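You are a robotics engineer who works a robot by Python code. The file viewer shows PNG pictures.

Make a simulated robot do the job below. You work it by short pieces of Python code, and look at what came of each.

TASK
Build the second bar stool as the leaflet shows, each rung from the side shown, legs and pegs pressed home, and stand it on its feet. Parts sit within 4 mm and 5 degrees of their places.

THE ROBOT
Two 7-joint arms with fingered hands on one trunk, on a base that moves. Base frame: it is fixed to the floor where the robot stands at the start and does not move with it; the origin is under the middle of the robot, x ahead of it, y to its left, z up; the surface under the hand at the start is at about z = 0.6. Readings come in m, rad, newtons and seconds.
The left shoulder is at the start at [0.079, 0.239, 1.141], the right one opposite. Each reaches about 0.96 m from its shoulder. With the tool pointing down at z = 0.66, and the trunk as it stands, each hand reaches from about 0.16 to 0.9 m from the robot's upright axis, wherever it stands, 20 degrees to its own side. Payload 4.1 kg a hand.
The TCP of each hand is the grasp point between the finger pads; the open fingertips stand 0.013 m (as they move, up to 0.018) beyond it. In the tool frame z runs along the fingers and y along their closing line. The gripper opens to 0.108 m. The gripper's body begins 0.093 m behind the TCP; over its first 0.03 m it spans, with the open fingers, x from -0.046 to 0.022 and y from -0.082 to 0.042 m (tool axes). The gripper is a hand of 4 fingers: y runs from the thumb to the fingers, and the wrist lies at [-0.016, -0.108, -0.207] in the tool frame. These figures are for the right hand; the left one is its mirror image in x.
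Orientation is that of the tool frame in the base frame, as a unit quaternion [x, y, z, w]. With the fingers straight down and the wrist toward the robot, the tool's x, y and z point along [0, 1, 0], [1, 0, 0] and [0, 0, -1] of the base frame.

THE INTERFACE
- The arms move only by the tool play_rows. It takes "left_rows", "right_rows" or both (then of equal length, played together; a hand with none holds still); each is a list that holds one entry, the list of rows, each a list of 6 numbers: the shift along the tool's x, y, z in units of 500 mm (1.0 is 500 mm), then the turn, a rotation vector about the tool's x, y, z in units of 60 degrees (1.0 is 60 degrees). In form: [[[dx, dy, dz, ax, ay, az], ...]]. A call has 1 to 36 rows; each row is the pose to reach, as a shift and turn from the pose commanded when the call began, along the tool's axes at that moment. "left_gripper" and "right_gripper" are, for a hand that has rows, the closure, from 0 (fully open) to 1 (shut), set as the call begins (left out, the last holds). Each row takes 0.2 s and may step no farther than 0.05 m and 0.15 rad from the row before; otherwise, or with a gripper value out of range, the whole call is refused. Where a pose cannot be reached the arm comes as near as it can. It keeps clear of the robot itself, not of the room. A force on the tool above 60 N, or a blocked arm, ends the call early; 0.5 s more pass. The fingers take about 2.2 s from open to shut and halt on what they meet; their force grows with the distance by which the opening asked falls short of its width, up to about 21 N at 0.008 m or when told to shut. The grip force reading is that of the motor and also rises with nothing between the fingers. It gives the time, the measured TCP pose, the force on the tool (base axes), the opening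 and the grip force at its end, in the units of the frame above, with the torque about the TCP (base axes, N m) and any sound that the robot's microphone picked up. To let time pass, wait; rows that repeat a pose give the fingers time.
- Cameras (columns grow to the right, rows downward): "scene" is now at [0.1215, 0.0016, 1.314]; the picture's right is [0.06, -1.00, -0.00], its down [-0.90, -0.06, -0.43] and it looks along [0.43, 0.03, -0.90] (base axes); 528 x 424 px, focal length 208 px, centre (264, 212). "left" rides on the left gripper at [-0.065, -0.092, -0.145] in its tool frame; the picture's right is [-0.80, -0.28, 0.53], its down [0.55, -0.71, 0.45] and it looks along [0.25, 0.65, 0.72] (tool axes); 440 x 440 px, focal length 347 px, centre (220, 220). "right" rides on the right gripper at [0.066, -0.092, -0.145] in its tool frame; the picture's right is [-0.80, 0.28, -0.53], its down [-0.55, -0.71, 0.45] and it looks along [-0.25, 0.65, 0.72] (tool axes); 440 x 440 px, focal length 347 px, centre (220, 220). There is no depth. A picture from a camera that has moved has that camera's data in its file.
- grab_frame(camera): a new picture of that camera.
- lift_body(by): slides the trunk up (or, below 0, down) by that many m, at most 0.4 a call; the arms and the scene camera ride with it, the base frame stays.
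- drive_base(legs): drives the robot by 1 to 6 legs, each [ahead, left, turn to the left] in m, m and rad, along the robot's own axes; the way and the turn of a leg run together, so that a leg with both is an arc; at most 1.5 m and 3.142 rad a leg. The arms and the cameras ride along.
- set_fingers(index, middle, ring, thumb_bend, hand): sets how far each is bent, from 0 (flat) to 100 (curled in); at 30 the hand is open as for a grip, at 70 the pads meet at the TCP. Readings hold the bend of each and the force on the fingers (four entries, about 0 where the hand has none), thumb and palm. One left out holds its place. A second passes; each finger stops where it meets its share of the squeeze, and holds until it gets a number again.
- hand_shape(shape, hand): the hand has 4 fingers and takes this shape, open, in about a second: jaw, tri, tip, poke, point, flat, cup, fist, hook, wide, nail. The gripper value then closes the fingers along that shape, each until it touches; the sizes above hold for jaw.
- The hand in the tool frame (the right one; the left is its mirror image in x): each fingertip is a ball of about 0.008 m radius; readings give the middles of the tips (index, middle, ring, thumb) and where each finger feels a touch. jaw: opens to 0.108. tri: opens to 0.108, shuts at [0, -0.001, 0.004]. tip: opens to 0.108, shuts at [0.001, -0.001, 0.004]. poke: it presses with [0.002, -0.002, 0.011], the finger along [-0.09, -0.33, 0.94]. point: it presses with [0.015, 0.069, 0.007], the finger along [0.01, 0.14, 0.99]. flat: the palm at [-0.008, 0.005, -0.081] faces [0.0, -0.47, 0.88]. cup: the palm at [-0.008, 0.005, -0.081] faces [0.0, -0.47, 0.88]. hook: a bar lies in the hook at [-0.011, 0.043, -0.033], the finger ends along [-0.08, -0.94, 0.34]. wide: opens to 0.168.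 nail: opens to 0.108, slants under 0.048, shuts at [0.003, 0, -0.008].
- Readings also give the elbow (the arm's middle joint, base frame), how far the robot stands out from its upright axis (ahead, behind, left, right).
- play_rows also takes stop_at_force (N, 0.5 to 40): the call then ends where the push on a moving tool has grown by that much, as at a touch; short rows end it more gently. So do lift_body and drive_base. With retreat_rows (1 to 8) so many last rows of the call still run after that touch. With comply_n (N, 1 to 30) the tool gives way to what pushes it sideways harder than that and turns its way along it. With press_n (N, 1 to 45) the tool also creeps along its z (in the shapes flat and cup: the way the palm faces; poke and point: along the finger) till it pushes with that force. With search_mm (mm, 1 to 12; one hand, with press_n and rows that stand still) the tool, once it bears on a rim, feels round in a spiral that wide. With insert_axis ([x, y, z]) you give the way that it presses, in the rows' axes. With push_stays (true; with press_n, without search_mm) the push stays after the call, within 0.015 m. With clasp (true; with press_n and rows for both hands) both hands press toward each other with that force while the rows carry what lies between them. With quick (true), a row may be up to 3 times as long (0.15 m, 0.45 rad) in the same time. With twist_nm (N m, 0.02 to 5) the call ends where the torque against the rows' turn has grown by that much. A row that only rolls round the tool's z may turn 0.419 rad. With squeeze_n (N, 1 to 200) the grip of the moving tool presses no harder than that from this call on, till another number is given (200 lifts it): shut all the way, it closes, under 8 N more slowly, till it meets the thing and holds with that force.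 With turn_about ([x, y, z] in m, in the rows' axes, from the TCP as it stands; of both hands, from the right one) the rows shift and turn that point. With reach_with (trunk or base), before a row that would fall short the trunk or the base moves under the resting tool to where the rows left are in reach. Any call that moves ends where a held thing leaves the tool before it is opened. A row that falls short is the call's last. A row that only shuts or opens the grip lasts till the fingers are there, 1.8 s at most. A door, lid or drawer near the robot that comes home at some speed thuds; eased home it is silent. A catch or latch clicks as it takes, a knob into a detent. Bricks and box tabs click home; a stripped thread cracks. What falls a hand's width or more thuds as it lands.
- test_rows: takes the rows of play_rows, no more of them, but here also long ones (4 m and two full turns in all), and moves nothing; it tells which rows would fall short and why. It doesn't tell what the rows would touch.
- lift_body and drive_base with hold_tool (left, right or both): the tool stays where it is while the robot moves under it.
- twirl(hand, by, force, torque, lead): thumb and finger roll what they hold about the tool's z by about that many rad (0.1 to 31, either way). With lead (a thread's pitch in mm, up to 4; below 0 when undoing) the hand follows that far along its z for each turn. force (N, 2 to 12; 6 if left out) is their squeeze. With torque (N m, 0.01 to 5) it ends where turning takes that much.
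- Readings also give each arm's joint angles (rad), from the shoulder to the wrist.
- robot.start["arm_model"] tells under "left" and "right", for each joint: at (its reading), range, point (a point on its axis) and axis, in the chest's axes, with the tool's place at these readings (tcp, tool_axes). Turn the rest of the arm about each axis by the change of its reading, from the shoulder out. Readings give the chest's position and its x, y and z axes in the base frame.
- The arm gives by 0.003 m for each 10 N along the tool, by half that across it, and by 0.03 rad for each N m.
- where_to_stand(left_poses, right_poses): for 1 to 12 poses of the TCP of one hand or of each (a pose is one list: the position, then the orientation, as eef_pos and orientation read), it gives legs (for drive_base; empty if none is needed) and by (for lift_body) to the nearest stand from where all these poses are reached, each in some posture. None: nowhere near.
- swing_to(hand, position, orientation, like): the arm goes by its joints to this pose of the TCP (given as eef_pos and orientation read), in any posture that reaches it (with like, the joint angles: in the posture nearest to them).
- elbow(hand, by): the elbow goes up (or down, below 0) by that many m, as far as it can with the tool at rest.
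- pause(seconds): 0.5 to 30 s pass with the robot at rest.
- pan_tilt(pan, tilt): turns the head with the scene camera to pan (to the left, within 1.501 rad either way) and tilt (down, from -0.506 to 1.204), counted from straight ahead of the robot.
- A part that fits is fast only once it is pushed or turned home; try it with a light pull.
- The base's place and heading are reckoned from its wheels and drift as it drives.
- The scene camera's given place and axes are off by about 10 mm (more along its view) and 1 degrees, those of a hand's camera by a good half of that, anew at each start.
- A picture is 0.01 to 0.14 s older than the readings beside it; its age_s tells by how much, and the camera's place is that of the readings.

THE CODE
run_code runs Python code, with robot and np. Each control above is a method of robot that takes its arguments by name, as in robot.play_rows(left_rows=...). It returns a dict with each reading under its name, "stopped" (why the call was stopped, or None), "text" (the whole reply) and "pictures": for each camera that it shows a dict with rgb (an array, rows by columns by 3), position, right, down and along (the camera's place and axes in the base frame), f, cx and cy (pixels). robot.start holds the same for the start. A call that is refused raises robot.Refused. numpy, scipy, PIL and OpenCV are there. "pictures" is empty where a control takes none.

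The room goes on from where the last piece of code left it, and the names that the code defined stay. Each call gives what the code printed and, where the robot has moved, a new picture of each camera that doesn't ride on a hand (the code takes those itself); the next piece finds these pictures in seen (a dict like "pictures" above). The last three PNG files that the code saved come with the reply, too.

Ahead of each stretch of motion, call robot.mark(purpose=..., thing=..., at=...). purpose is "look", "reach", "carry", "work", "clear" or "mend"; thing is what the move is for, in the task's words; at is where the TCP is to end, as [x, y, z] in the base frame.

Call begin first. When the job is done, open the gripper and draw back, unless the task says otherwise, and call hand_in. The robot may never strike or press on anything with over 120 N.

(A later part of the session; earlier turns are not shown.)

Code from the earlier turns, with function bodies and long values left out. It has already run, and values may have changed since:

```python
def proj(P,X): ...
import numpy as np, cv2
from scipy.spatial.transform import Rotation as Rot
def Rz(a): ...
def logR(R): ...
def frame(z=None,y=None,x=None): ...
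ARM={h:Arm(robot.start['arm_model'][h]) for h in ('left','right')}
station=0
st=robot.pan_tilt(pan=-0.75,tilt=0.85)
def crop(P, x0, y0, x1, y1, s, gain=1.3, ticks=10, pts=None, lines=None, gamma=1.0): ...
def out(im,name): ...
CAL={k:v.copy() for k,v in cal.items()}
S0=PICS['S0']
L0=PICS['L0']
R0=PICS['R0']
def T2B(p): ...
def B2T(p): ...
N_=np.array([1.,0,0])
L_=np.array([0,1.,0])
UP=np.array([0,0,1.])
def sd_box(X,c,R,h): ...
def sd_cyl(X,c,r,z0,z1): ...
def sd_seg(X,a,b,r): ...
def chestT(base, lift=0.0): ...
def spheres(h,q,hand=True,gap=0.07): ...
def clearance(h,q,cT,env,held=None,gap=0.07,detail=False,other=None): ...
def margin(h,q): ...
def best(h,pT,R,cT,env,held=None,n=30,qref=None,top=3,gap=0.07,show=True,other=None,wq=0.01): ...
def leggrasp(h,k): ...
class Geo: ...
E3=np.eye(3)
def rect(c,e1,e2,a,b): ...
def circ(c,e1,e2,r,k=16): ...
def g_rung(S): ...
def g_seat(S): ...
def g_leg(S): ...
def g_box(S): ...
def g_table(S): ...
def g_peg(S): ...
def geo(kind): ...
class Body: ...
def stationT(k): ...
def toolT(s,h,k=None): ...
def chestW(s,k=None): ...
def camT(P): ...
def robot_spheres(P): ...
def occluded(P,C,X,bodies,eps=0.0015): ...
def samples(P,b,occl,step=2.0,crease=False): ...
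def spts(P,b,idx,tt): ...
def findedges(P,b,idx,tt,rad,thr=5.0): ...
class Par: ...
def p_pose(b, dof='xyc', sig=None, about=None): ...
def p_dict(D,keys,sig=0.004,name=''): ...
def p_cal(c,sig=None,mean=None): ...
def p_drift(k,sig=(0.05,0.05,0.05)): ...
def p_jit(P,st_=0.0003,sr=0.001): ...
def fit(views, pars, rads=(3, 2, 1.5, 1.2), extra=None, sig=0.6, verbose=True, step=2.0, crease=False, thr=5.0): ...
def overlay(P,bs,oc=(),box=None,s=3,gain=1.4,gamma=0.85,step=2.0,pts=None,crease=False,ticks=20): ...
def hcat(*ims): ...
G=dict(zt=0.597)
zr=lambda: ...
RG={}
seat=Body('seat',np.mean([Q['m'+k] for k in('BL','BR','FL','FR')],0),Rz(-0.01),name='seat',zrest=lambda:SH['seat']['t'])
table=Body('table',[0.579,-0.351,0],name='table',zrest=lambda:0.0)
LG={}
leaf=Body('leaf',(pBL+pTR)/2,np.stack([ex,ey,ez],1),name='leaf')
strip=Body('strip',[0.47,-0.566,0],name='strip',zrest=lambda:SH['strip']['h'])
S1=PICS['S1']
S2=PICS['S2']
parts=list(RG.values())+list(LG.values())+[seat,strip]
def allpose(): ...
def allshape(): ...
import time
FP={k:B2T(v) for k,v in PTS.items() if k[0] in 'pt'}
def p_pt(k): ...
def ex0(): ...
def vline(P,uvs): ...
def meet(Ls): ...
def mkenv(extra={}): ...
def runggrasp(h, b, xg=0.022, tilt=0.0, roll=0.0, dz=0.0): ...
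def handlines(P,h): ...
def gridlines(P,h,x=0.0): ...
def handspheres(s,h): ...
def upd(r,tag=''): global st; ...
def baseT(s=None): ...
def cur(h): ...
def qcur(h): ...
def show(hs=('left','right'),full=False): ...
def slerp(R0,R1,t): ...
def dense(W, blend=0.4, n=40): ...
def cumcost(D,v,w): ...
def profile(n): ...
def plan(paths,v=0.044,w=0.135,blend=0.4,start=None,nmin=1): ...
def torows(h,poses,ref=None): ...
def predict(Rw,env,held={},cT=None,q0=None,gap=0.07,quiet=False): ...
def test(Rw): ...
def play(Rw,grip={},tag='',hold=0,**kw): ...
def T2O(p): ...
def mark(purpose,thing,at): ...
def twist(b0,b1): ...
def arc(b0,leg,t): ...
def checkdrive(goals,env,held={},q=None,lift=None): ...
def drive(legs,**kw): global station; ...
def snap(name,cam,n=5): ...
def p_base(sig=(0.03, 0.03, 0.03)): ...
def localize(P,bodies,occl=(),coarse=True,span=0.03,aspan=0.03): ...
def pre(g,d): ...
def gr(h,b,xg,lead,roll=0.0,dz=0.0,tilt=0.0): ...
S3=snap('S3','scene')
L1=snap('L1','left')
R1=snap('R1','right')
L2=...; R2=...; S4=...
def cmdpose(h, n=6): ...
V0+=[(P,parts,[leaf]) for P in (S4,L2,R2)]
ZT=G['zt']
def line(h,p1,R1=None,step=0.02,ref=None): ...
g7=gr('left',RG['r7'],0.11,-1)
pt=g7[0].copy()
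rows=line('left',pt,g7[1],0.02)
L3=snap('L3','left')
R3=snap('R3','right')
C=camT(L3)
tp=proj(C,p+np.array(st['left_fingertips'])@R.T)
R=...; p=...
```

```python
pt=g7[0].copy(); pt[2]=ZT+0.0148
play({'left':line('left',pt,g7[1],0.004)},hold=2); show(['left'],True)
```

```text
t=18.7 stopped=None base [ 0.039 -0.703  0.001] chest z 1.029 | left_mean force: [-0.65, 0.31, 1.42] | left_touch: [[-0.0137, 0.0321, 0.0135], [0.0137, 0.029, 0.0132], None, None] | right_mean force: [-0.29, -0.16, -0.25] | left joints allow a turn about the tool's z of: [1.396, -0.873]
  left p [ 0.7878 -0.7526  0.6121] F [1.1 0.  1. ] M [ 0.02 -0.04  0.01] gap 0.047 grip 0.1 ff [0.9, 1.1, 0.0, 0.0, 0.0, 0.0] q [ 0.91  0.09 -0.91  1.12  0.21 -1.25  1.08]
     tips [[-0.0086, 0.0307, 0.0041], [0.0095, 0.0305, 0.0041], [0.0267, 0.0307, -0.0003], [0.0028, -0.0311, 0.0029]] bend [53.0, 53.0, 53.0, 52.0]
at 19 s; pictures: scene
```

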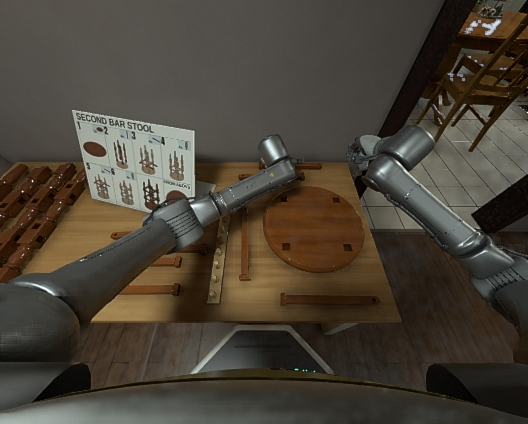

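```python
p,R=cur('left')
play({'left':[(p+UP*0.002,R)]},{'left':1.0},hold=4); show(['left'],True)
def attach(b,h):
    p,R=b.pose(); tp,tR=cur(h); b.t=tR.T@(p-tp); b.R=tR.T@R; b.parent=h; b.zrest=None
def detach(b,rest=None):
    P=dict(state=st,station=station); p,R=b.pose(P); b.t=p; b.R=R; b.parent=None; b.zrest=rest
def heldsph(b):
    if b.kind=='rung': xs=np.linspace(-0.005,0.245,11); return b.t+xs[:,None]*b.R[:,0],np.full(11,0.014)
    if b.kind=='leg': xs=np.linspace(0.0,0.49,18); return b.t+xs[:,None]*b.R[:,2],np.where(xs>0.41,0.018,0.026)
    if b.kind=='peg': return b.t+np.array([[-0.008],[0.02]])*b.R[:,2],np.full(2,0.006)
# freeze the calibration set: keep copies of the parts as they lay
CALV=[(P,[b.copy() for b in bs],oc) for P,bs,oc in V0]
attach(RG['r7'],'left')
wait7=(np.array([0.56,-0.40,0.80]),Rz(np.radians(-90))@cur('left')[1])
g8=gr('right',RG['r8'],0.115,-1,roll=-0.35); print(g8)
```

```text
t=20.2 stopped=None base [ 0.039 -0.703  0.001] chest z 1.029 | left_mean force: [0.04, 0.15, 0.32] | left_touch: [[-0.0092, 0.0059, 0.0044], [0.01, 0.0061, 0.0043], [0.0277, 0.0062, 0.001], [0.0005, -0.0147, 0.0034]] | right_mean force: [0.03, 0.15, -0.06] | left joints allow a turn about the tool's z of: [1.396, -0.873]
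  left p [ 0.7889 -0.7515  0.6137] F [0.7 0.  1. ] M [ 0.01 -0.   -0.01] gap 0.0173 grip 3.2 ff [0.5, 0.8, 0.6, 0.0, 1.7, 0.0] q [ 0.91  0.09 -0.91  1.13  0.21 -1.25  1.08]
     tips [[-0.0089, 0.0131, 0.0052], [0.0094, 0.0134, 0.0051], [0.0265, 0.0127, 0.0016], [0.0006, -0.0206, 0.0038]] bend [66.0, 66.0, 66.0, 61.0]
(array([ 0.8503, -0.817 ,  0.608 ]), array([[ 0.0011,  0.9394,  0.3429],
       [ 1.    , -0.001 , -0.0004],
       [ 0.    ,  0.3429, -0.9394]]))
at 20 s; pictures: scene
```

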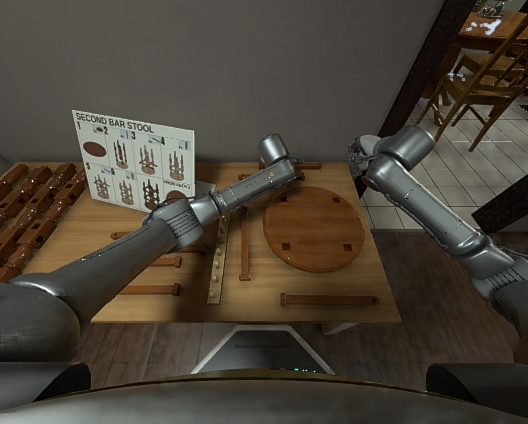

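```python
p,R=cur('left')
wait7=(np.array([0.47,-0.47,0.73]),Rz(np.radians(-91))@R)
r8p=RG['r8'].pose()[0]; Ff=np.array([r8p[0]+0.022,g8[0][1],ZT+0.012]); tipT=np.array([0,0.031,0.004])
s8=(Ff-g8[1]@tipT,g8[1]); pre8=(s8[0]+np.array([-0.012,0,0.05]),g8[1])
Rw=plan({'left':[(p+UP*0.075,R),(np.array([0.58,-0.68,0.73]),Rz(-0.6)@R),wait7]},blend=0.45)
n=len(Rw['left']); Rr=plan({'right':[pre8]})['right']; Rw['right']=[cur('right')]*(n-len(Rr))+Rr
for h in Rw: Rw[h]=[cur(h)]*2+Rw[h]
H={'left':heldsph(RG['r7'])}
seatE={'seat':(lambda X:sd_cyl(X,seat.t,0.168,ZT,ZT+0.031),()),'pegs':(lambda X:sd_box(X,np.r_[strip.t[:2],ZT],E3,np.array([0.16,0.016,0.046])),())}
predict(Rw,mkenv(seatE),H,gap=0.05); test(Rw)
```

```text
left rows 18 err 0.000/0.00 margin 0.12 qend [ 0.39  1.18 -0.45  2.36  1.63 -1.23 -0.57] bwall:fing@0=0.050 table:palm@0=0.075 leaf:held@14=-0.013 seat:held@2=0.050 pegs:held@9=0.063
  right rows 18 err 0.000/0.00 margin 0.47 qend [ 0.68  0.33 -0.73  1.38 -0.09 -1.    1.  ] bwall:fing@17=0.022 seat:fing@14=0.043
  test: every row is in reach
at 20 s; pictures: scene
```

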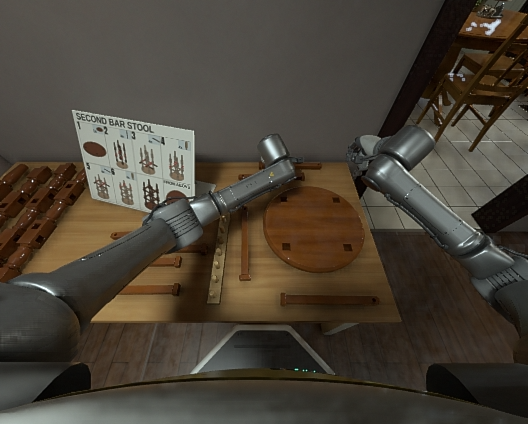

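```python
wait7=(np.array([0.44,-0.56,0.72]),Rz(np.radians(-91))@R)
Rw=plan({'left':[(p+UP*0.075,R),(np.array([0.54,-0.70,0.72]),Rz(-0.7)@R),wait7]},blend=0.45)
n=len(Rw['left']); Rr=plan({'right':[pre8]})['right']; Rw['right']=[cur('right')]*(n-len(Rr))+Rr
for h in Rw: Rw[h]=[cur(h)]*2+Rw[h]
predict(Rw,mkenv(seatE),H,gap=0.05)
if test(Rw):
    mark('carry','rung from behind the seat',wait7[0])
    play(Rw); show(full=True)
    L4=snap('L4','left'); R4=snap('R4','right'); S5=snap('S5','scene')
    out(hcat(overlay(L4,parts+[table],[leaf],None,1.8),overlay(R4,parts+[table],[leaf],None,1.8)),'a.png')
    out(overlay(S5,parts,[leaf],(100,100,420,340),4),'b.png')
    for h in ARM: print(h,cur(h)[0]-Rw[h][-1][0],logR(cur(h)[1]@Rw[h][-1][1].T))
```

```text
left rows 18 err 0.000/0.00 margin 0.02 qend [ 0.5   1.03 -0.68  2.49  1.35 -1.22 -0.27] bwall:fing@0=0.050 table:palm@0=0.075 leaf:held@14=0.061 seat:held@5=0.048 pegs:held@9=0.054
  right rows 18 err 0.000/0.00 margin 0.47 qend [ 0.68  0.33 -0.73  1.38 -0.09 -1.    1.  ] bwall:fing@17=0.022 seat:fing@14=0.043
  test: every row is in reach
t=25.0 stopped=None base [ 0.039 -0.703  0.001] chest z 1.029 | left_touch: [[-0.0086, 0.0076, 0.004], [0.0088, 0.0072, 0.0038], [0.0273, 0.0065, -0.0002], [0.0007, -0.0131, 0.003]] | left joints allow a turn about the tool's z of: [3.316, 0.0] | right joints allow a turn about the tool's z of: [1.92, -1.222]
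  left p [ 0.4366 -0.5609  0.7196] F [ 0.4 -0.8  0. ] M [-0.   -0.01  0.01] gap 0.012 grip 21.2 ff [10.7, 6.0, 3.3, 0.1, 20.1, 0.1] q [ 0.54  1.08 -0.74  2.52  1.34 -1.14 -0.24]
     tips [[-0.0088, 0.0116, 0.0037], [0.0095, 0.012, 0.0041], [0.027, 0.0116, -0.0003], [0.0006, -0.0191, 0.0029]] bend [67.0, 67.0, 67.0, 62.0]
  right p [ 0.8301 -0.8186  0.6516] F [-0.2  0.1  0.1] M [-0.02 -0.01  0.01] gap 0.0467 grip 0.0 ff [0.1, 0.0, 0.0, 0.0, 0.0, 0.0] q [ 0.67  0.34 -0.73  1.39 -0.1  -1.01  1.  ]
     tips [[0.0093, 0.0305, 0.0037], [-0.0096, 0.0313, 0.0034], [-0.0266, 0.0316, 0.0001], [-0.0031, -0.0327, 0.0032]] bend [53.0, 53.0, 53.0, 52.0]
left [-0.0034 -0.0009 -0.0004] [-0.0034  0.0005  0.006 ]
right [ 0.0002 -0.0017 -0.0018] [-0.0046 -0.0012  0.0013]
at 25 s; pictures: scene, a.png, b.png
```

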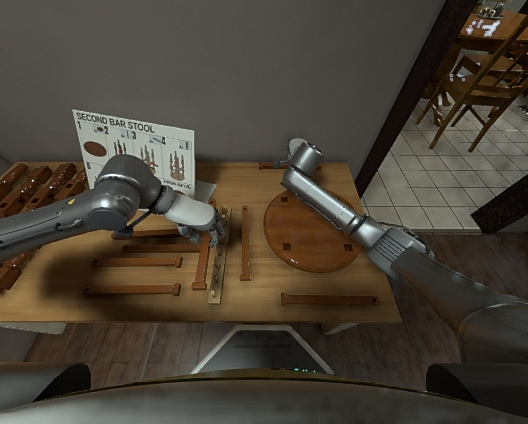

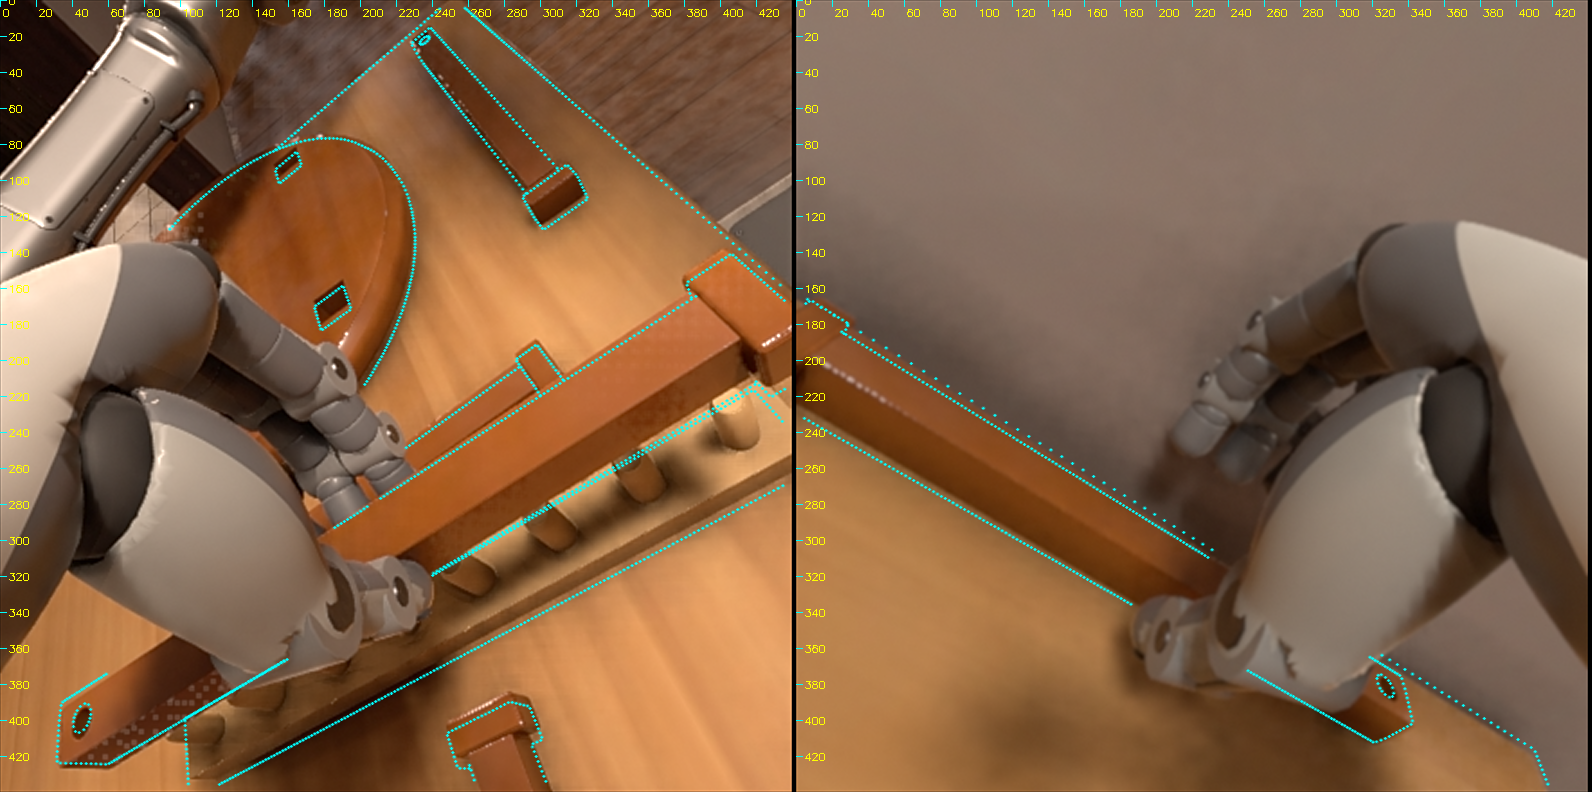

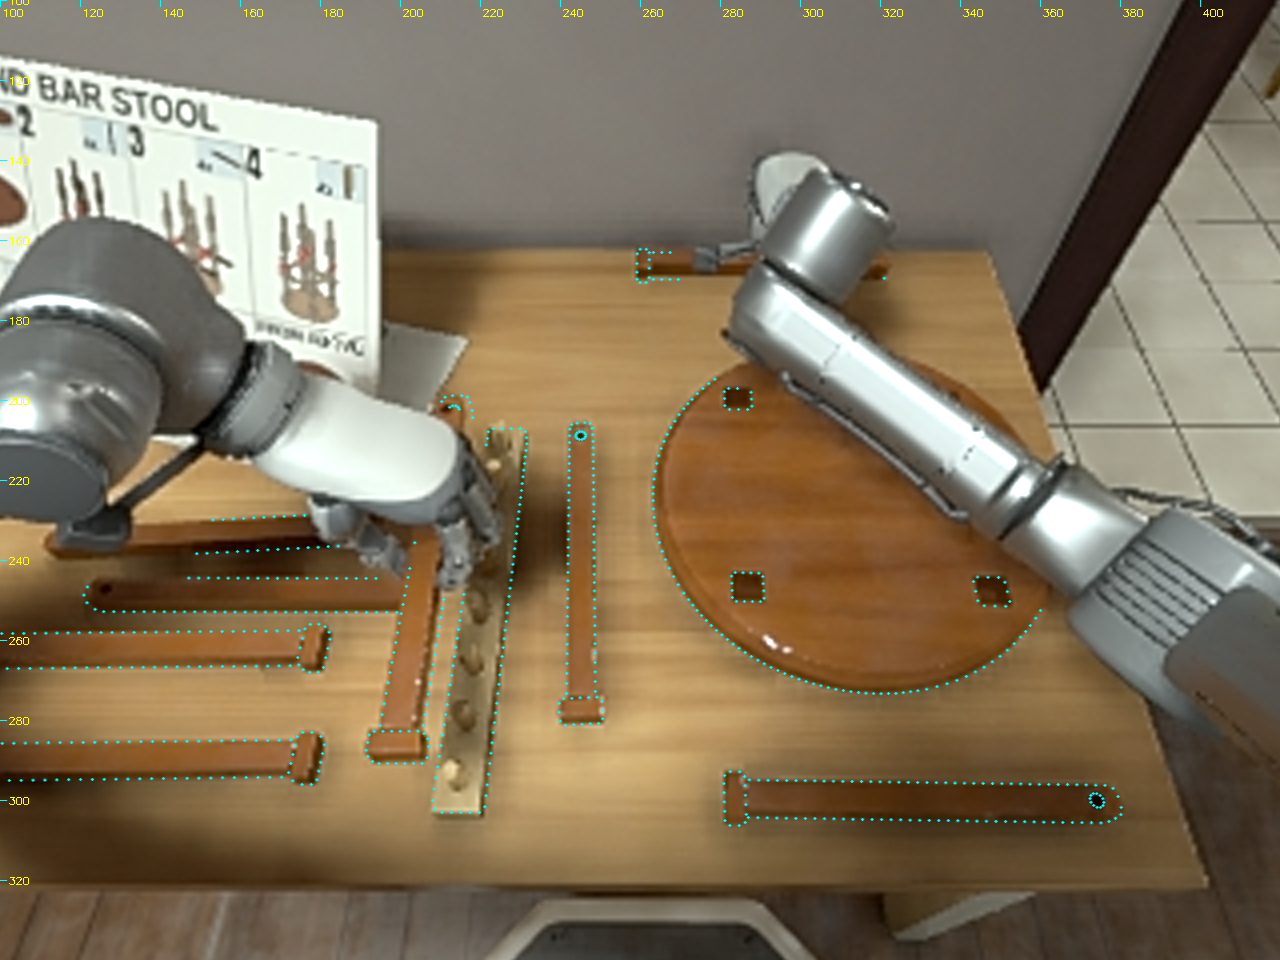

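```python
b=RG['r8']; fit([(R4,[b],[])],[p_pose(b,'xyc',about=[0.12,0,0])],rads=(3,2,1.5))
r8p=b.pose()[0]; g8=gr('right',b,0.115,-1,roll=-0.35); g8u=gr('right',b,0.115,-1)
Ff=np.array([g8[0][0]+0.0215,g8[0][1],ZT+0.0125]); s8=(Ff-g8[1]@tipT,g8[1])
Ff2=np.array([g8[0][0]+0.0178-0.012,g8[0][1],ZT+0.012]); e8=(Ff2-g8u[1]@tipT,g8u[1])
down=plan({'right':[(s8[0]+UP*0.025,s8[1]),s8]},v=0.02)['right']
sc=[(Ff+(Ff2-Ff)*t-slerp(s8[1],e8[1],t)@tipT,slerp(s8[1],e8[1],t)) for t in (0.08,0.25,0.5,0.75,0.92,1)]
Rw={'right':down+sc}; predict(Rw,mkenv(seatE),H,gap=0.05)
if test(Rw):
    mark('reach','rung by the wall',e8[0])
    play(Rw); show(['right'],True)
    R5=snap('R5','right'); out(overlay(R5,[b],[],None,2),'a.png')
```

```text
R4 n=277 med=0.31
   r8:xyc [  1.5  -0.4 -17.3] +- [0.1 0.2 0.7]
  right rows 11 err 0.000/0.00 margin 0.68 qend [ 0.82  0.29 -0.72  1.19  0.29 -1.17  0.83] bwall:fing@4=0.009 table:wr@4=0.056 seat:wr@4=0.025
  test: every row is in reach
t=27.7 stopped=None base [ 0.038 -0.703  0.001] chest z 1.030 | left_touch: [[-0.0089, 0.0077, 0.0041], [0.0094, 0.0072, 0.0044], [0.0267, 0.0056, 0.0002], [0.001, -0.013, 0.0041]] | right joints allow a turn about the tool's z of: [1.222, -1.396]
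  right p [ 0.8273 -0.8142  0.6166] F [ 0.2  0.8 -1.3] M [0.03 0.01 0.  ] gap 0.0513 grip 0.0 ff [0.2, 0.2, 0.0, 0.0, 0.0, 0.1] q [ 0.81  0.29 -0.71  1.21  0.28 -1.18  0.83]
     tips [[0.0093, 0.0305, 0.0037], [-0.0096, 0.0313, 0.0034], [-0.0266, 0.0316, 0.0001], [-0.0045, -0.0356, 0.0031]] bend [53.0, 53.0, 53.0, 49.0]
at 28 s; pictures: scene, a.png
```

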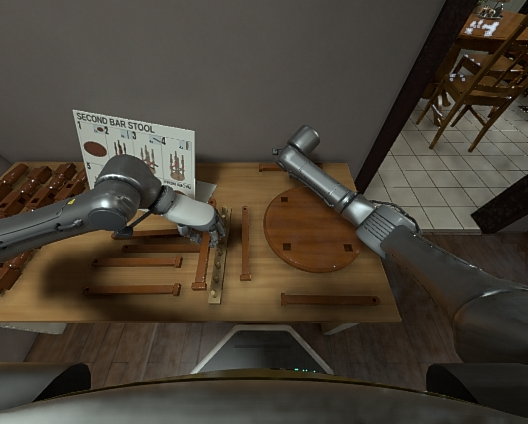

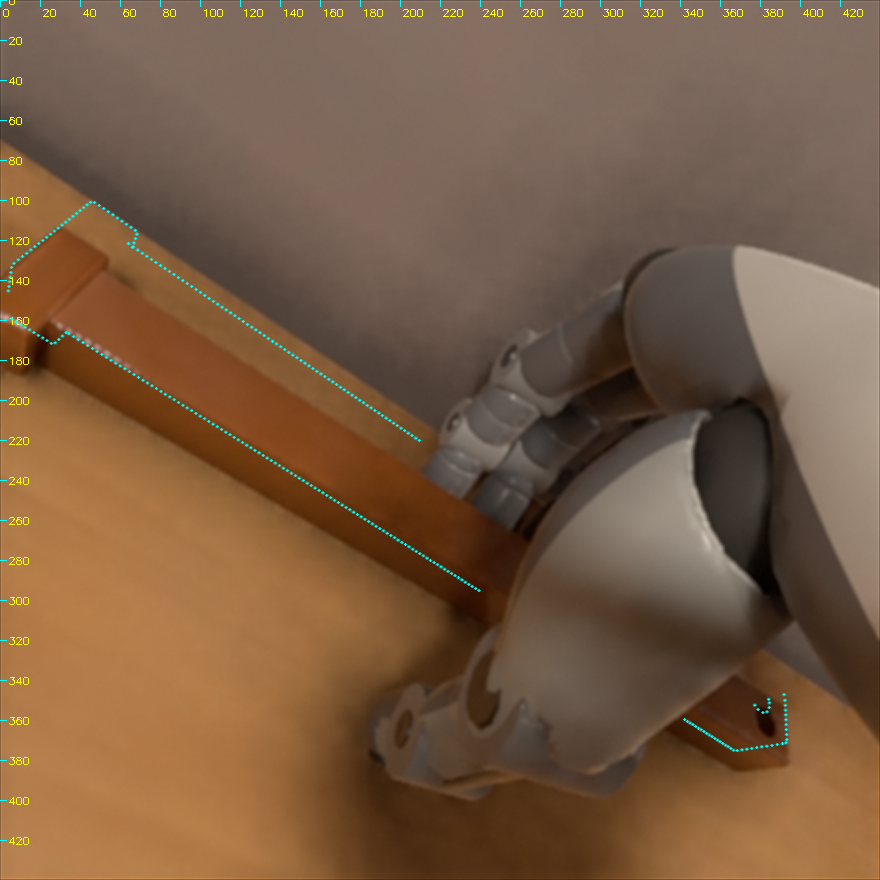

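```python
p,R=cur('right'); pg=p.copy(); pg[2]=ZT+0.0152
play({'right':[(pg,R)]},{'right':1.0},hold=5); show(['right'],True)
b.t[0]=cur('right')[0][0]-0.003; attach(b,'right'); H['right']=heldsph(b)
p,R=cur('right')
wait8=(np.array([0.46,-0.90,0.72]),Rz(np.radians(90))@R)
Rw=plan({'right':[(p+np.array([-0.02,0,0.07]),R),(np.array([0.62,-0.88,0.72]),Rz(0.9)@R),wait8]},blend=0.45)
Rw['right']=[cur('right')]+Rw['right']
predict(Rw,mkenv(seatE),H,gap=0.03)
if test(Rw) and st['right_finger_gap']>0.008:
    mark('carry','rung from behind the seat',wait8[0])
    play(Rw); show(full=True)
    R6=snap('R6','right'); S6=snap('S6','scene'); L6=snap('L6','left')
    out(hcat(overlay(L6,parts+[table],[leaf],None,1.8),overlay(R6,parts+[table],[leaf],None,1.8)),'a.png')
```

```text
t=29.4 stopped=None base [ 0.039 -0.703  0.001] chest z 1.030 | left_mean force: [-0.05, -0.32, -0.69] | left_touch: [[-0.0095, 0.0075, 0.0042], [0.0088, 0.0076, 0.0046], [0.0273, 0.0065, 0.0001], [0.0015, -0.013, 0.0031]] | right_mean force: [0.36, 0.27, 0.41] | right_touch: [[0.0082, 0.0072, 0.0031], [-0.0112, 0.0065, 0.0044], [-0.0271, 0.0067, 0.0004], [-0.001, -0.014, 0.0036]] | right joints allow a turn about the tool's z of: [1.222, -1.396]
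  right p [ 0.8276 -0.8151  0.6129] F [-0.5 -0.6  0.1] M [0.03 0.03 0.05] gap 0.0141 grip 21.3 ff [3.3, 1.8, 1.6, 0.0, 7.3, 0.0] q [ 0.81  0.29 -0.72  1.2   0.28 -1.18  0.83]
     tips [[0.0086, 0.0116, 0.0048], [-0.0095, 0.0127, 0.0051], [-0.0269, 0.013, -0.0003], [-0.0006, -0.0199, 0.0031]] bend [66.0, 66.0, 66.0, 62.0]
  right rows 16 err 0.000/0.00 margin 0.10 qend [ 0.37  1.04 -0.46  2.42  1.47 -1.29 -0.44] bwall:fing@0=0.017 table:palm@0=0.075 seat:held@5=0.050
  test: every row is in reach
t=33.9 stopped=None base [ 0.039 -0.703  0.001] chest z 1.030 | left_touch: [[-0.0085, 0.0064, 0.0031], [0.0088, 0.0071, 0.0036], [0.0275, 0.0059, -0.0001], [0.0012, -0.013, 0.0026]] | right_touch: [[0.0076, 0.0081, 0.0042], [-0.0098, 0.0066, 0.0041], [-0.028, 0.0068, 0.0001], [-0.0012, -0.0124, 0.0026]] | right joints allow a turn about the tool's z of: [0.175, -3.316]
  left p [ 0.4375 -0.5612  0.7197] F [-0.5  0.1 -0.8] M [0.03 0.03 0.01] gap 0.0121 grip 20.7 ff [10.7, 6.3, 3.6, 0.0, 20.5, 0.0] q [ 0.54  1.08 -0.74  2.52  1.34 -1.14 -0.24]
     tips [[-0.0088, 0.0116, 0.0037], [0.0095, 0.012, 0.0041], [0.0268, 0.0113, 0.0004], [0.0006, -0.0191, 0.0029]] bend [67.0, 67.0, 68.0, 62.0]
  right p [ 0.4585 -0.8989  0.718 ] F [ 0.3 -0.5 -0.5] M [ 0.03 -0.03 -0.01] gap 0.0117 grip 20.8 ff [11.3, 6.3, 2.5, 0.0, 20.0, 0.0] q [ 0.37  1.04 -0.48  2.43  1.46 -1.29 -0.42]
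     tips [[0.0083, 0.0129, 0.0042], [-0.0102, 0.0133, 0.0036], [-0.0268, 0.0115, 0.0008], [0.0, -0.0172, 0.0028]] bend [66.0, 66.0, 67.0, 63.0]
at 34 s; pictures: scene, a.png
```

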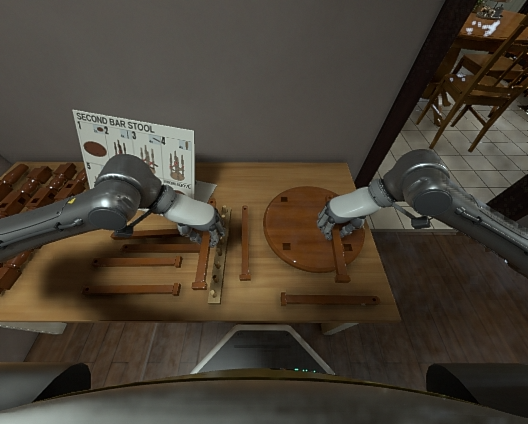

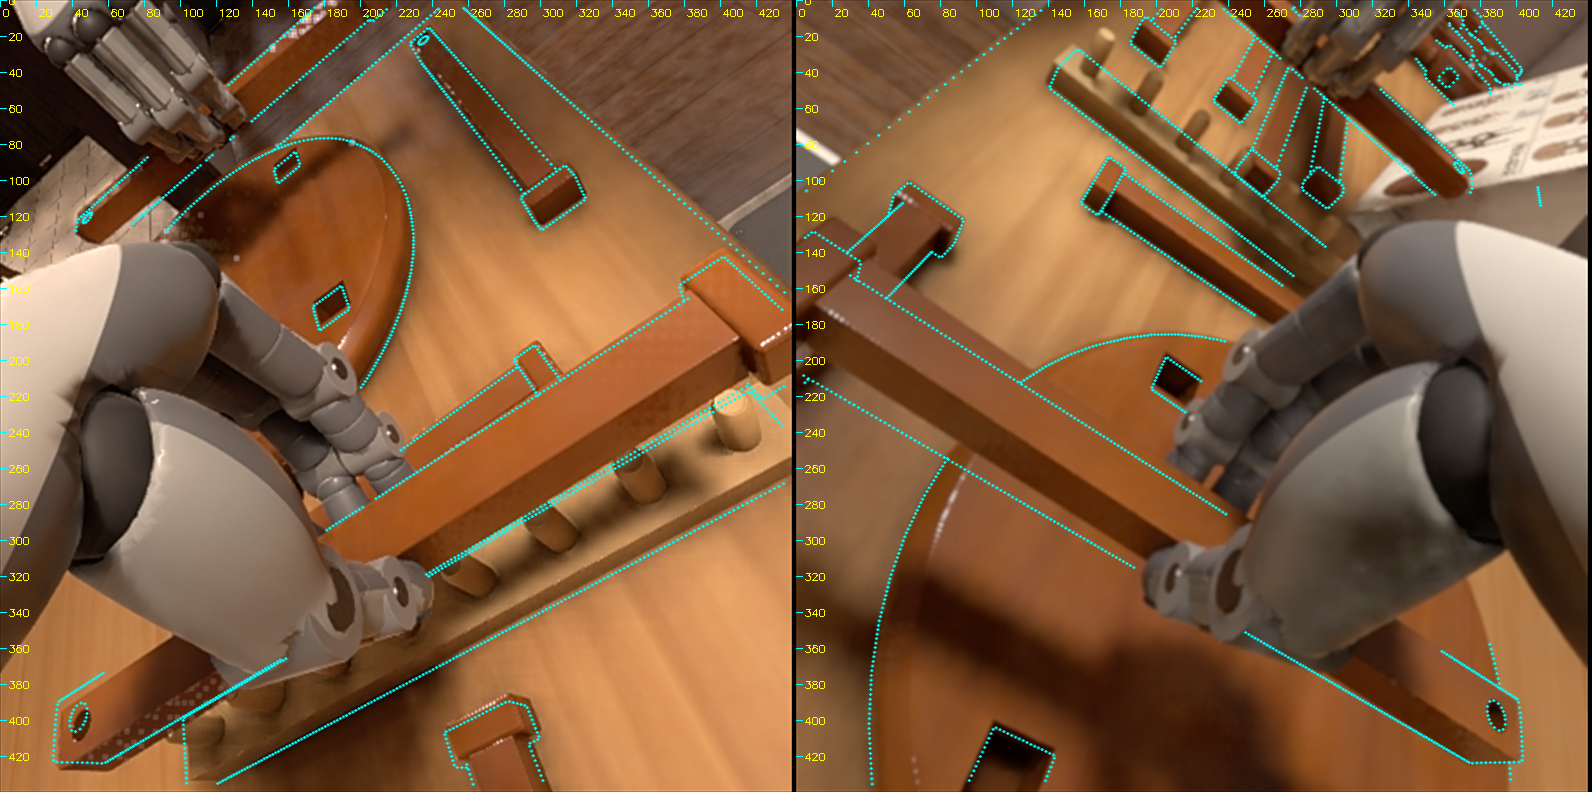

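```python
old={b.name:b for b in CALV[0][1]}; r7o,r8o=old['r7'],old['r8']
static=[b for b in parts if b.name not in('r7','r8')]
V0=[(P,static+[r7o,r8o],[leaf]) for P,_,_ in V0]+[(L3,static+[r7o,r8o],[leaf]),(R4,[r8o],[]),(S5,static+[r8o,RG['r7']],[leaf]),(L4,static+[RG['r7']],[leaf])]+[(P,parts,[leaf]) for P in (S6,L6,R6)]
def calfit(V,rads=(2,1.5,1.2),more=[],verbose=True):
    bs=[]
    for P,b_,_ in V:
        for b in b_:
            if b not in bs: bs.append(b)
    pp=[p_pose(b,'xyc' if b.zrest else 'xyzabc',about=[0.12,0,0] if b.kind=='rung' else None) for b in bs]
    for p_ in pp: p_.name='jit'
    ks=sorted({P['station'] for P,_,_ in V}-{0})
    return fit(V,pp+allshape()+[p_dict(G,['zt'],0.01)]+[p_cal(c) for c in CAL]+[p_pt(k) for k in FP]+[p_jit(P,0.0003,0.001) for P,_,_ in V]+[p_drift(k) for k in ks]+more,rads=rads,extra=lambda:list(ex0())+[(G['zt']-0.5986)/0.0005],verbose=verbose)
for k,h in (('r7','left'),('r8','right')): fit([(P,[RG[k]],parts) for P in (S6,L6,R6)],[p_pose(RG[k],'xyzabc',about=[0.12,0,0])],rads=(4,3,2,1.5))
t0=time.time(); calfit(V0); print(time.time()-t0); ZT=G['zt']
for b in parts: print(b.name,b.parent,b.t,np.degrees(np.arctan2(*b.R[[1,0],2 if b.kind=='leg' else 0])).round(1))
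print(baseT())
```

```text
S6 n=60 med=0.32 | L6 n=351 med=0.23 | R6 n=109 med=0.26
   r7:xyzabc [ -1.7  -1.4  -1.  -22.8  -8.1 -19.3] +- [0.1 0.  0.1 5.2 0.9 0.6]
S6 n=47 med=0.32 | L6 n=136 med=0.32 | R6 n=279 med=0.15
   r8:xyzabc [  3.6   2.3  -2.3 -27.5  -5.7  35. ] +- [0.2 0.  0.1 5.6 0.7 0.5]
S0 n=1148 med=0.11 | S1 n=663 med=0.09 | S2 n=840 med=0.12 | R0 n=966 med=0.16 | L0 n=192 med=0.12 | S3 n=1111 med=0.13 | L1 n=804 med=0.14 | R1 n=91 med=0.20 | S4 n=950 med=0.15 | L2 n=511 med=0.19 | R2 n=236 med=0.33 | L3 n=510 med=0.31 | R4 n=268 med=0.35 | S5 n=898 med=0.13 | L4 n=1026 med=0.20 | S6 n=951 med=0.13 | L6 n=1180 med=0.24 | R6 n=1211 med=0.21
   ['w', 'h', 'L', 'th', 'wh', 'xh', 'rh'] [ 19.8  19.3 250.8  12.7  30.3 235.1   4.6] +- [0.  0.1 0.2 0.1 0.1 0.2 0.1]
   ['R', 't', 'a', 'm'] [167.1  31.2 186.2  24. ] +- [0.1 0.1 0.1 0.1]
   ['b', 'tl', 'tw', 'z1', 'lo', 'D', 'e', 'm', 'r0', 'r1', 'r2', 'r3', 'r4', 'r5', 'r6', 'f0', 'f1', 'H'] [ 39.4  18.5  23.6  50.9 153.5 175.5  24.8  20.3  19.   17.9  16.   18.6  16.   17.5  17.7  18.9  13.7 501.9] +- [0.1 0.5 0.5 0.5 0.4 0.4 0.3 0.3 0.8 0.5 0.3 0.2 0.3 0.4 0.8 0.4 0.3 0.7]
   ['a', 'b', 'h'] [316.6  32.1  17.4] +- [0.3 0.1 0.2]
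   ['zt'] [599.2] +- [0.4]
   cal scene [ 3.1  4.4 11.9 10.4  1.  -3.6] +- [0.3 0.4 0.5 0.6 0.5 0.6]
   cal left [ 4.2 -6.  -7.6 -8.5 -4.2 -2.7] +- [0.3 0.3 0.4 0.7 0.7 0.6]
   cal right [ 0.2 -0.8 -4.3 -2.5  1.4 -3. ] +- [0.3 0.3 0.4 0.8 0.8 0.7]
   drift 1 [-3.2 -6.1  3.6] +- [0.4 0.5 0.6]
24.603615760803223
r1 None [ 0.5273 -0.4642  0.6166] 93.7
r2 None [ 0.4673 -0.5157  0.6166] 90.1
r3 None [ 0.4233 -0.4441  0.6166] 90.8
r4 None [ 0.3425 -0.4587  0.6166] 90.8
r5 None [ 0.3823 -0.6542  0.6166] 3.1
r6 None [ 0.3169 -0.7686  0.6166] -90.7
r7 left [-0.1107 -0.001   0.0046] -1.4
r8 right [0.1144 0.0009 0.005 ] -178.0
leg1 None [0.3347 0.31   0.6383] -3.0
leg2 None [0.8043 0.1836 0.6383] 178.7
leg3 None [0.825  0.093  0.6383] -180.0
leg4 None [0.3415 0.0298 0.6383] -2.8
seat None [ 0.5563 -0.8727  0.6324] -0.9
strip None [ 0.4678 -0.575   0.    ] 0.0
[ 0.039  -0.7025  0.0012]
at 34 s; pictures: none, as the robot has not moved
```

```python
LENS={c:np.zeros(2) for c in CAL}
_camT0=camT
def camT(P):
    C=_camT0(P); l=LENS[P['cam']]; C['f']=P['f']*(1+l[0]); C['k1']=l[1]; return C
def proj(P,X):
    X=np.atleast_2d(X)-P['position']; z=X@P['along']; a=(X@P['right'])/z; b=(X@P['down'])/z
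    s=P['f']*(1+P.get('k1',0.0)*np.minimum(a*a+b*b,3))
    return np.stack([P['cx']+s*a,P['cy']+s*b],-1)
def p_lens(c,sig=(0.01,0.02)): return Par(2,lambda:LENS[c].copy(),lambda x:LENS.__setitem__(c,np.array(x)),np.array(sig),1,'lens '+c,np.zeros(2))
def rigid(P):
    Q={k:v for k,v in P.items() if k!='jit'}; Q['name']=P['name']+'h'; Q['nojit']=True; return Q
r7h=RG['r7'].copy(); r8h=RG['r8'].copy()
V1=[v for v in V0 if v[0]['name'] not in('S5','L4','S6','L6','R6')]
V1+=[(S5,static+[r8o],[leaf,r7h]),(L4,static,[leaf,r7h]),(S6,static+[r7h,r8h],[leaf]),(L6,static+[r8h],[leaf,r7h]),(R6,static+[r7h],[leaf,r8h]),(rigid(L6),[r7h],[]),(rigid(R6),[r8h],[])]
TOUCH=[(r7h,np.array(S6['state']['left_touch']),1),(r8h,np.array(S6['state']['right_touch']),1)]
def extouch():
    r=[]
    for b,T,_ in TOUCH:
        y=(T-b.t)@b.R[:,1]; r+=list((np.abs(y)-0.0098)/0.0005)
    return r
def calfit(V,rads=(2,1.5,1.2),more=[],verbose=True,jh=(0.0008,0.002),shapes=None):
    bs=[]
    for P,b_,_ in V:
        for b in b_:
            if b not in bs: bs.append(b)
    pp=[p_pose(b,getattr(b,'dof','xyc' if b.zrest else 'xyzabc'),about=[0.12,0,0] if b.kind=='rung' else None) for b in bs if getattr(b,'dof',1)]
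    for p_ in pp: p_.name='jit'
    ks=sorted({P['station'] for P,_,_ in V}-{0})
    jj=[p_jit(P,*((0.0005,0.001) if P['cam']=='scene' else jh)) for P,_,_ in V if not P.get('nojit')]
    return fit(V,pp+(allshape() if shapes is None else shapes)+[p_dict(G,['zt'],0.01)]+[p_cal(c) for c in CAL]+[p_pt(k) for k in FP]+jj+[p_drift(k) for k in ks]+more,rads=rads,extra=lambda:list(ex0())+[(G['zt']-0.5986)/0.0005]+extouch(),verbose=verbose)
calfit(V1,more=[p_lens(c) for c in CAL])
for P,_,_ in V1:
    if 'jit' in P: print(P['name'],(P['jit']*1000).round(1))
print(np.array(extouch())*0.5,r7h.t,r8h.t)
```

```text
S0 n=1153 med=0.11 | S1 n=663 med=0.09 | S2 n=838 med=0.12 | R0 n=965 med=0.15 | L0 n=186 med=0.13 | S3 n=1112 med=0.13 | L1 n=805 med=0.14 | R1 n=92 med=0.17 | S4 n=955 med=0.15 | L2 n=506 med=0.15 | R2 n=236 med=0.30 | L3 n=512 med=0.27 | R4 n=272 med=0.16 | S5 n=833 med=0.12 | L4 n=708 med=0.16 | S6 n=950 med=0.13 | L6 n=835 med=0.19 | R6 n=928 med=0.24 | L6h n=353 med=0.20 | R6h n=287 med=0.10
   ['w', 'h', 'L', 'th', 'wh', 'xh', 'rh'] [ 19.8  19.3 250.7  12.6  30.4 235.    4.6] +- [0.1 0.1 0.2 0.1 0.1 0.2 0.1]
   ['R', 't', 'a', 'm'] [167.1  31.1 186.2  24. ] +- [0.1 0.1 0.2 0.1]
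   ['b', 'tl', 'tw', 'z1', 'lo', 'D', 'e', 'm', 'r0', 'r1', 'r2', 'r3', 'r4', 'r5', 'r6', 'f0', 'f1', 'H'] [ 39.4  18.3  23.6  51.  153.5 175.5  24.8  20.3  18.6  18.   15.9  18.6  16.   17.6  16.9  18.9  13.7 501.9] +- [0.1 0.5 0.5 0.5 0.4 0.4 0.3 0.3 0.8 0.5 0.4 0.2 0.3 0.3 0.8 0.4 0.3 0.7]
   ['a', 'b', 'h'] [316.4  32.1  17.3] +- [0.4 0.1 0.2]
   ['zt'] [598.8] +- [0.4]
   cal scene [ 3.5  4.3 12.  10.5  0.4 -3.9] +- [0.4 0.6 1.1 0.7 0.6 0.7]
   cal left [ 3.5 -6.  -6.8 -8.3 -3.5 -3.7] +- [0.4 0.4 0.5 1.2 1.1 1. ]
   cal right [ 0.5 -0.5 -3.3 -1.1 -0.3 -3.5] +- [0.4 0.4 0.5 1.3 1.2 1.1]
   drift 1 [-2.9 -6.1  3.6] +- [0.6 0.7 0.7]
   lens scene [1.  0.2] +- [1.4 0.5]
   lens left [ 0.7 -2.4] +- [1.7 1.3]
   lens right [ 0.8 -1.4] +- [1.5 1.6]
S0 [ 0.1 -0.   0.2 -0.1 -0.   0.2]
S1 [-0.1 -0.1 -0.   0.6 -0.2  0.1]
S2 [ 0.2 -0.  -0.1 -0.1  0.2 -0.1]
R0 [ 0.7 -0.6  0.  -2.1  1.1  1.2]
L0 [-0.  -0.1 -0.2 -0.3 -1.3  0.1]
S3 [-0.  -0.1 -0.1 -0.2  0.1 -0.3]
L1 [ 0.8 -0.4 -0.2  0.  -0.5 -0.8]
R1 [-0.   0.  -0.2 -0.1  0.5  1.4]
S4 [ 0.1  0.  -0.1 -0.1  0.  -0.2]
L2 [ 0.   1.1 -0.3  3.7 -1.3 -1.4]
R2 [-0.1 -0.1  0.6  1.6 -0.   2.3]
L3 [ 1.  -0.6 -0.1 -4.9  1.1  3.3]
R4 [-1.1  0.6 -0.5  1.6 -2.2 -7.2]
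S5 [-0.   0.   0.  -0.3 -0.1  0.2]
L4 [ 0.1  0.7 -0.6 -0.6  2.5 -1.7]
S6 [-0.2  0.2  0.1  0.2 -0.   0. ]
L6 [-0.7  0.4  0.5 -0.2  1.4 -0.7]
R6 [ 0.2  0.1 -0.7 -1.7  1.9  1.6]
[-0.2225  0.954   0.2953 -0.2573  0.6329 -0.3272  0.418  -0.0082] [-0.1105 -0.0003  0.0048] [0.1141 0.001  0.0054]
at 34 s; pictures: none, as the robot has not moved
```

```python
for c in LENS: LENS[c][:]=0
calfit(V1,rads=(1.5,1.2),verbose=False,jh=(0.0008,0.003)); ZT=G['zt']; print(CAL)
for k,bb in (('r7',r7h),('r8',r8h)): RG[k].t=bb.t.copy(); RG[k].R=bb.R.copy()
H={'left':heldsph(RG['r7']),'right':heldsph(RG['r8'])}
_cl0=clearance
def clearance(h,q,cT,env,held=None,gap=0.07,detail=False,other=None):
    res=_cl0(h,q,cT,env,held,gap,True,other)
    if held is not None:
        C,r,nm=spheres(h,q,hand=False); k=np.isin(nm,('up','elb','fa0','fa')); p,R,_,_=ARM[h].fk(q); X=p+held[0]@R.T
        D=np.linalg.norm(C[k][:,None]-X[None],axis=2)-r[k][:,None]-held[1][None]; res['own']=(D.min(),'held')
    if detail: return res
    k=min(res,key=lambda k:res[k][0]); return res[k][0],k+':'+res[k][1]
SG=0.262   # grasp height on the leg, from its shoulder
def leggrasp(h,b,s=None):
    p,R=b.pose(); sg=1 if h=='right' else -1; d=R[:,2]
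    return p+d*(SG if s is None else s)+UP*0.002,frame(z=-UP,x=sg*d)
def inhand(b,g):
    p,R=b.pose(); return Body(b.kind,g[1].T@(p-g[0]),g[1].T@R)
def fkT(h,q,cT): p,R,_,_=ARM[h].fk(q); return cT[0]+cT[1]@p,cT[1]@R
def simstep(label,paths,q,cT,env,held,gap=0.06,**k):
    print(label); Rw=plan(paths,start={h:fkT(h,q[h],cT) for h in ARM},**k); return predict(Rw,env,held,cT,q,gap)
def lyingE(bs): 
    E={}
    for b in bs:
        p,R=b.pose(); E[b.name]=((lambda X,p=p,R=R:sd_seg(X,p,p+R[:,2]*0.5,0.022)),('fing',))
    return E
def rungplace(h,tp,ang,b):
    Rb=Rz(ang); pb=np.array([tp[0],tp[1],ZT+0.0097]); R=Rb@b.R.T; return pb-R@b.t,R
def carrypose(h,base,rel):
    sg=1 if h=='right' else -1; Rb=Rz(base[2])
    return np.array([base[0],base[1],0])+Rb@np.array(rel),Rb@frame(z=sg*L_,y=N_)
def trial(base,lift,qL=None):
    cT=chestT(base,lift); q={h:qcur(h) for h in ARM}
    if qL is not None: q['left']=qL
    for h in ARM: print(h,clearance(h,q[h],cT,mkenv(),H[h]))
    p7=rungplace('left',(0.33,-0.07),0,RG['r7']); p8=rungplace('right',(0.33,-0.135),0,RG['r8'])
    q=simstep('put 7',{'left':[pre(p7,0.06),p7]},q,cT,mkenv(),H)
    g1=leggrasp('left',LG[1]); g3=leggrasp('right',LG[3])
    q=simstep('to leg 1, put 8',{'left':[pre(p7,0.09),pre(g1,0.09)],'right':[pre(p8,0.06),p8]},q,cT,mkenv(),{'right':H['right']})
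    q=simstep('down 1',{'left':[g1],'right':[pre(p8,0.09)]},q,cT,mkenv(),{})
    hl=heldsph(inhand(LG[1],g1)); cl=carrypose('left',base,(0.545,0.09,0.93))
    q=simstep('raise 1',{'left':[pre(g1,0.10),cl]},q,cT,mkenv(),{'left':hl})
    q=simstep('to 3',{'right':[pre(g3,0.09),g3]},q,cT,mkenv(),{'left':hl})
    return q
for base,lift in (((-0.02,-0.14,0.0),0.03),((-0.02,-0.16,0.25),0.03)):
    print('=====',base,lift); trial(base,lift)
```

```text
{'scene': array([ 0.0033,  0.0042,  0.0126,  0.0103,  0.0006, -0.0039]), 'left': array([ 0.0034, -0.0059, -0.0068, -0.0082, -0.0035, -0.0039]), 'right': array([ 0.0007, -0.0003, -0.0032, -0.0007, -0.0012, -0.0032])}
===== (-0.02, -0.14, 0.0) 0.03
left (np.float64(-0.04811872907543014), 'lwall:elb')
right (np.float64(0.15265723284723665), 'body:up')
put 7
  left rows 8 err 0.000/0.00 margin 0.03 qend [ 0.47  0.64 -1.05  1.84  1.07 -0.94 -0.61] lwall:elb@0=-0.041 table:palm@7=0.075
to leg 1, put 8
  left rows 27 err 0.000/0.00 margin 0.21 qend [ 0.42  0.29 -0.13  1.38 -0.31 -1.8   1.58] lwall:elb@6=0.020
  right rows 27 err 0.000/0.00 margin 0.08 qend [ 0.44  0.41 -0.97  1.74  0.95 -1.06 -0.61] table:palm@26=0.074 leaf:held@26=0.063
down 1
  left rows 4 err 0.000/0.00 margin 0.24 qend [ 0.41  0.27 -0.18  1.14 -0.31 -1.58  1.7 ] lwall:fing@1=0.064
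  right rows 4 err 0.000/0.00 margin 0.56 qend [ 0.5   0.47 -0.91  1.96  0.98 -1.22 -0.44] 
raise 1
  left rows 20 err 0.000/0.00 margin 0.20 qend [ 0.05  0.03  0.09  2.17  1.22 -1.12  0.74] lwall:fing@1=0.064 bwall:held@0=0.052 body:elb@19=0.042 other:held@19=0.026
to 3
  right rows 10 err 0.000/0.00 margin 0.18 qend [ 0.94 -0.22 -0.95  0.66  1.16 -0.86 -0.83] body:up@9=0.046 other:wr@5=-0.060
===== (-0.02, -0.16, 0.25) 0.03
left (np.float64(-0.0743066873730398), 'lwall:elb')
right (np.float64(0.15265723284723665), 'body:up')
put 7
  left rows 10 err 0.000/0.00 margin 0.03 qend [ 0.64  0.43 -1.15  1.65  1.18 -1.01 -0.78] lwall:elb@0=-0.067 table:palm@9=0.075
to leg 1, put 8
  left rows 27 err 0.000/0.00 margin 0.32 qend [ 0.65  0.16 -0.32  1.1  -0.28 -1.68  1.6 ] lwall:elb@6=0.050
  right rows 27 err 0.000/0.00 margin 0.08 qend [ 0.26  0.57 -0.84  1.89  0.86 -1.01 -0.48] table:palm@26=0.074 leaf:held@26=0.063
down 1
  left rows 4 err 0.000/0.00 margin 0.36 qend [ 0.65  0.12 -0.38  0.81 -0.27 -1.44  1.73] lwall:fing@2=0.064 body:up@3=0.080
  right rows 4 err 0.000/0.00 margin 0.40 qend [ 0.31  0.63 -0.78  2.11  0.89 -1.17 -0.32] 
raise 1
  left rows 19 err 0.000/0.00 margin 0.31 qend [ 0.04  0.11  0.03  2.17  1.24 -1.03  0.77] lwall:fing@0=0.064 bwall:held@1=0.052 body:elb@18=0.065
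to 3
  right rows 10 err 0.000/0.00 margin 0.44 qend [ 0.75  0.08 -0.89  1.08  0.96 -0.91 -0.54] body:up@9=0.074 other:wr@9=-0.023
at 34 s; pictures: none, as the robot has not moved
```

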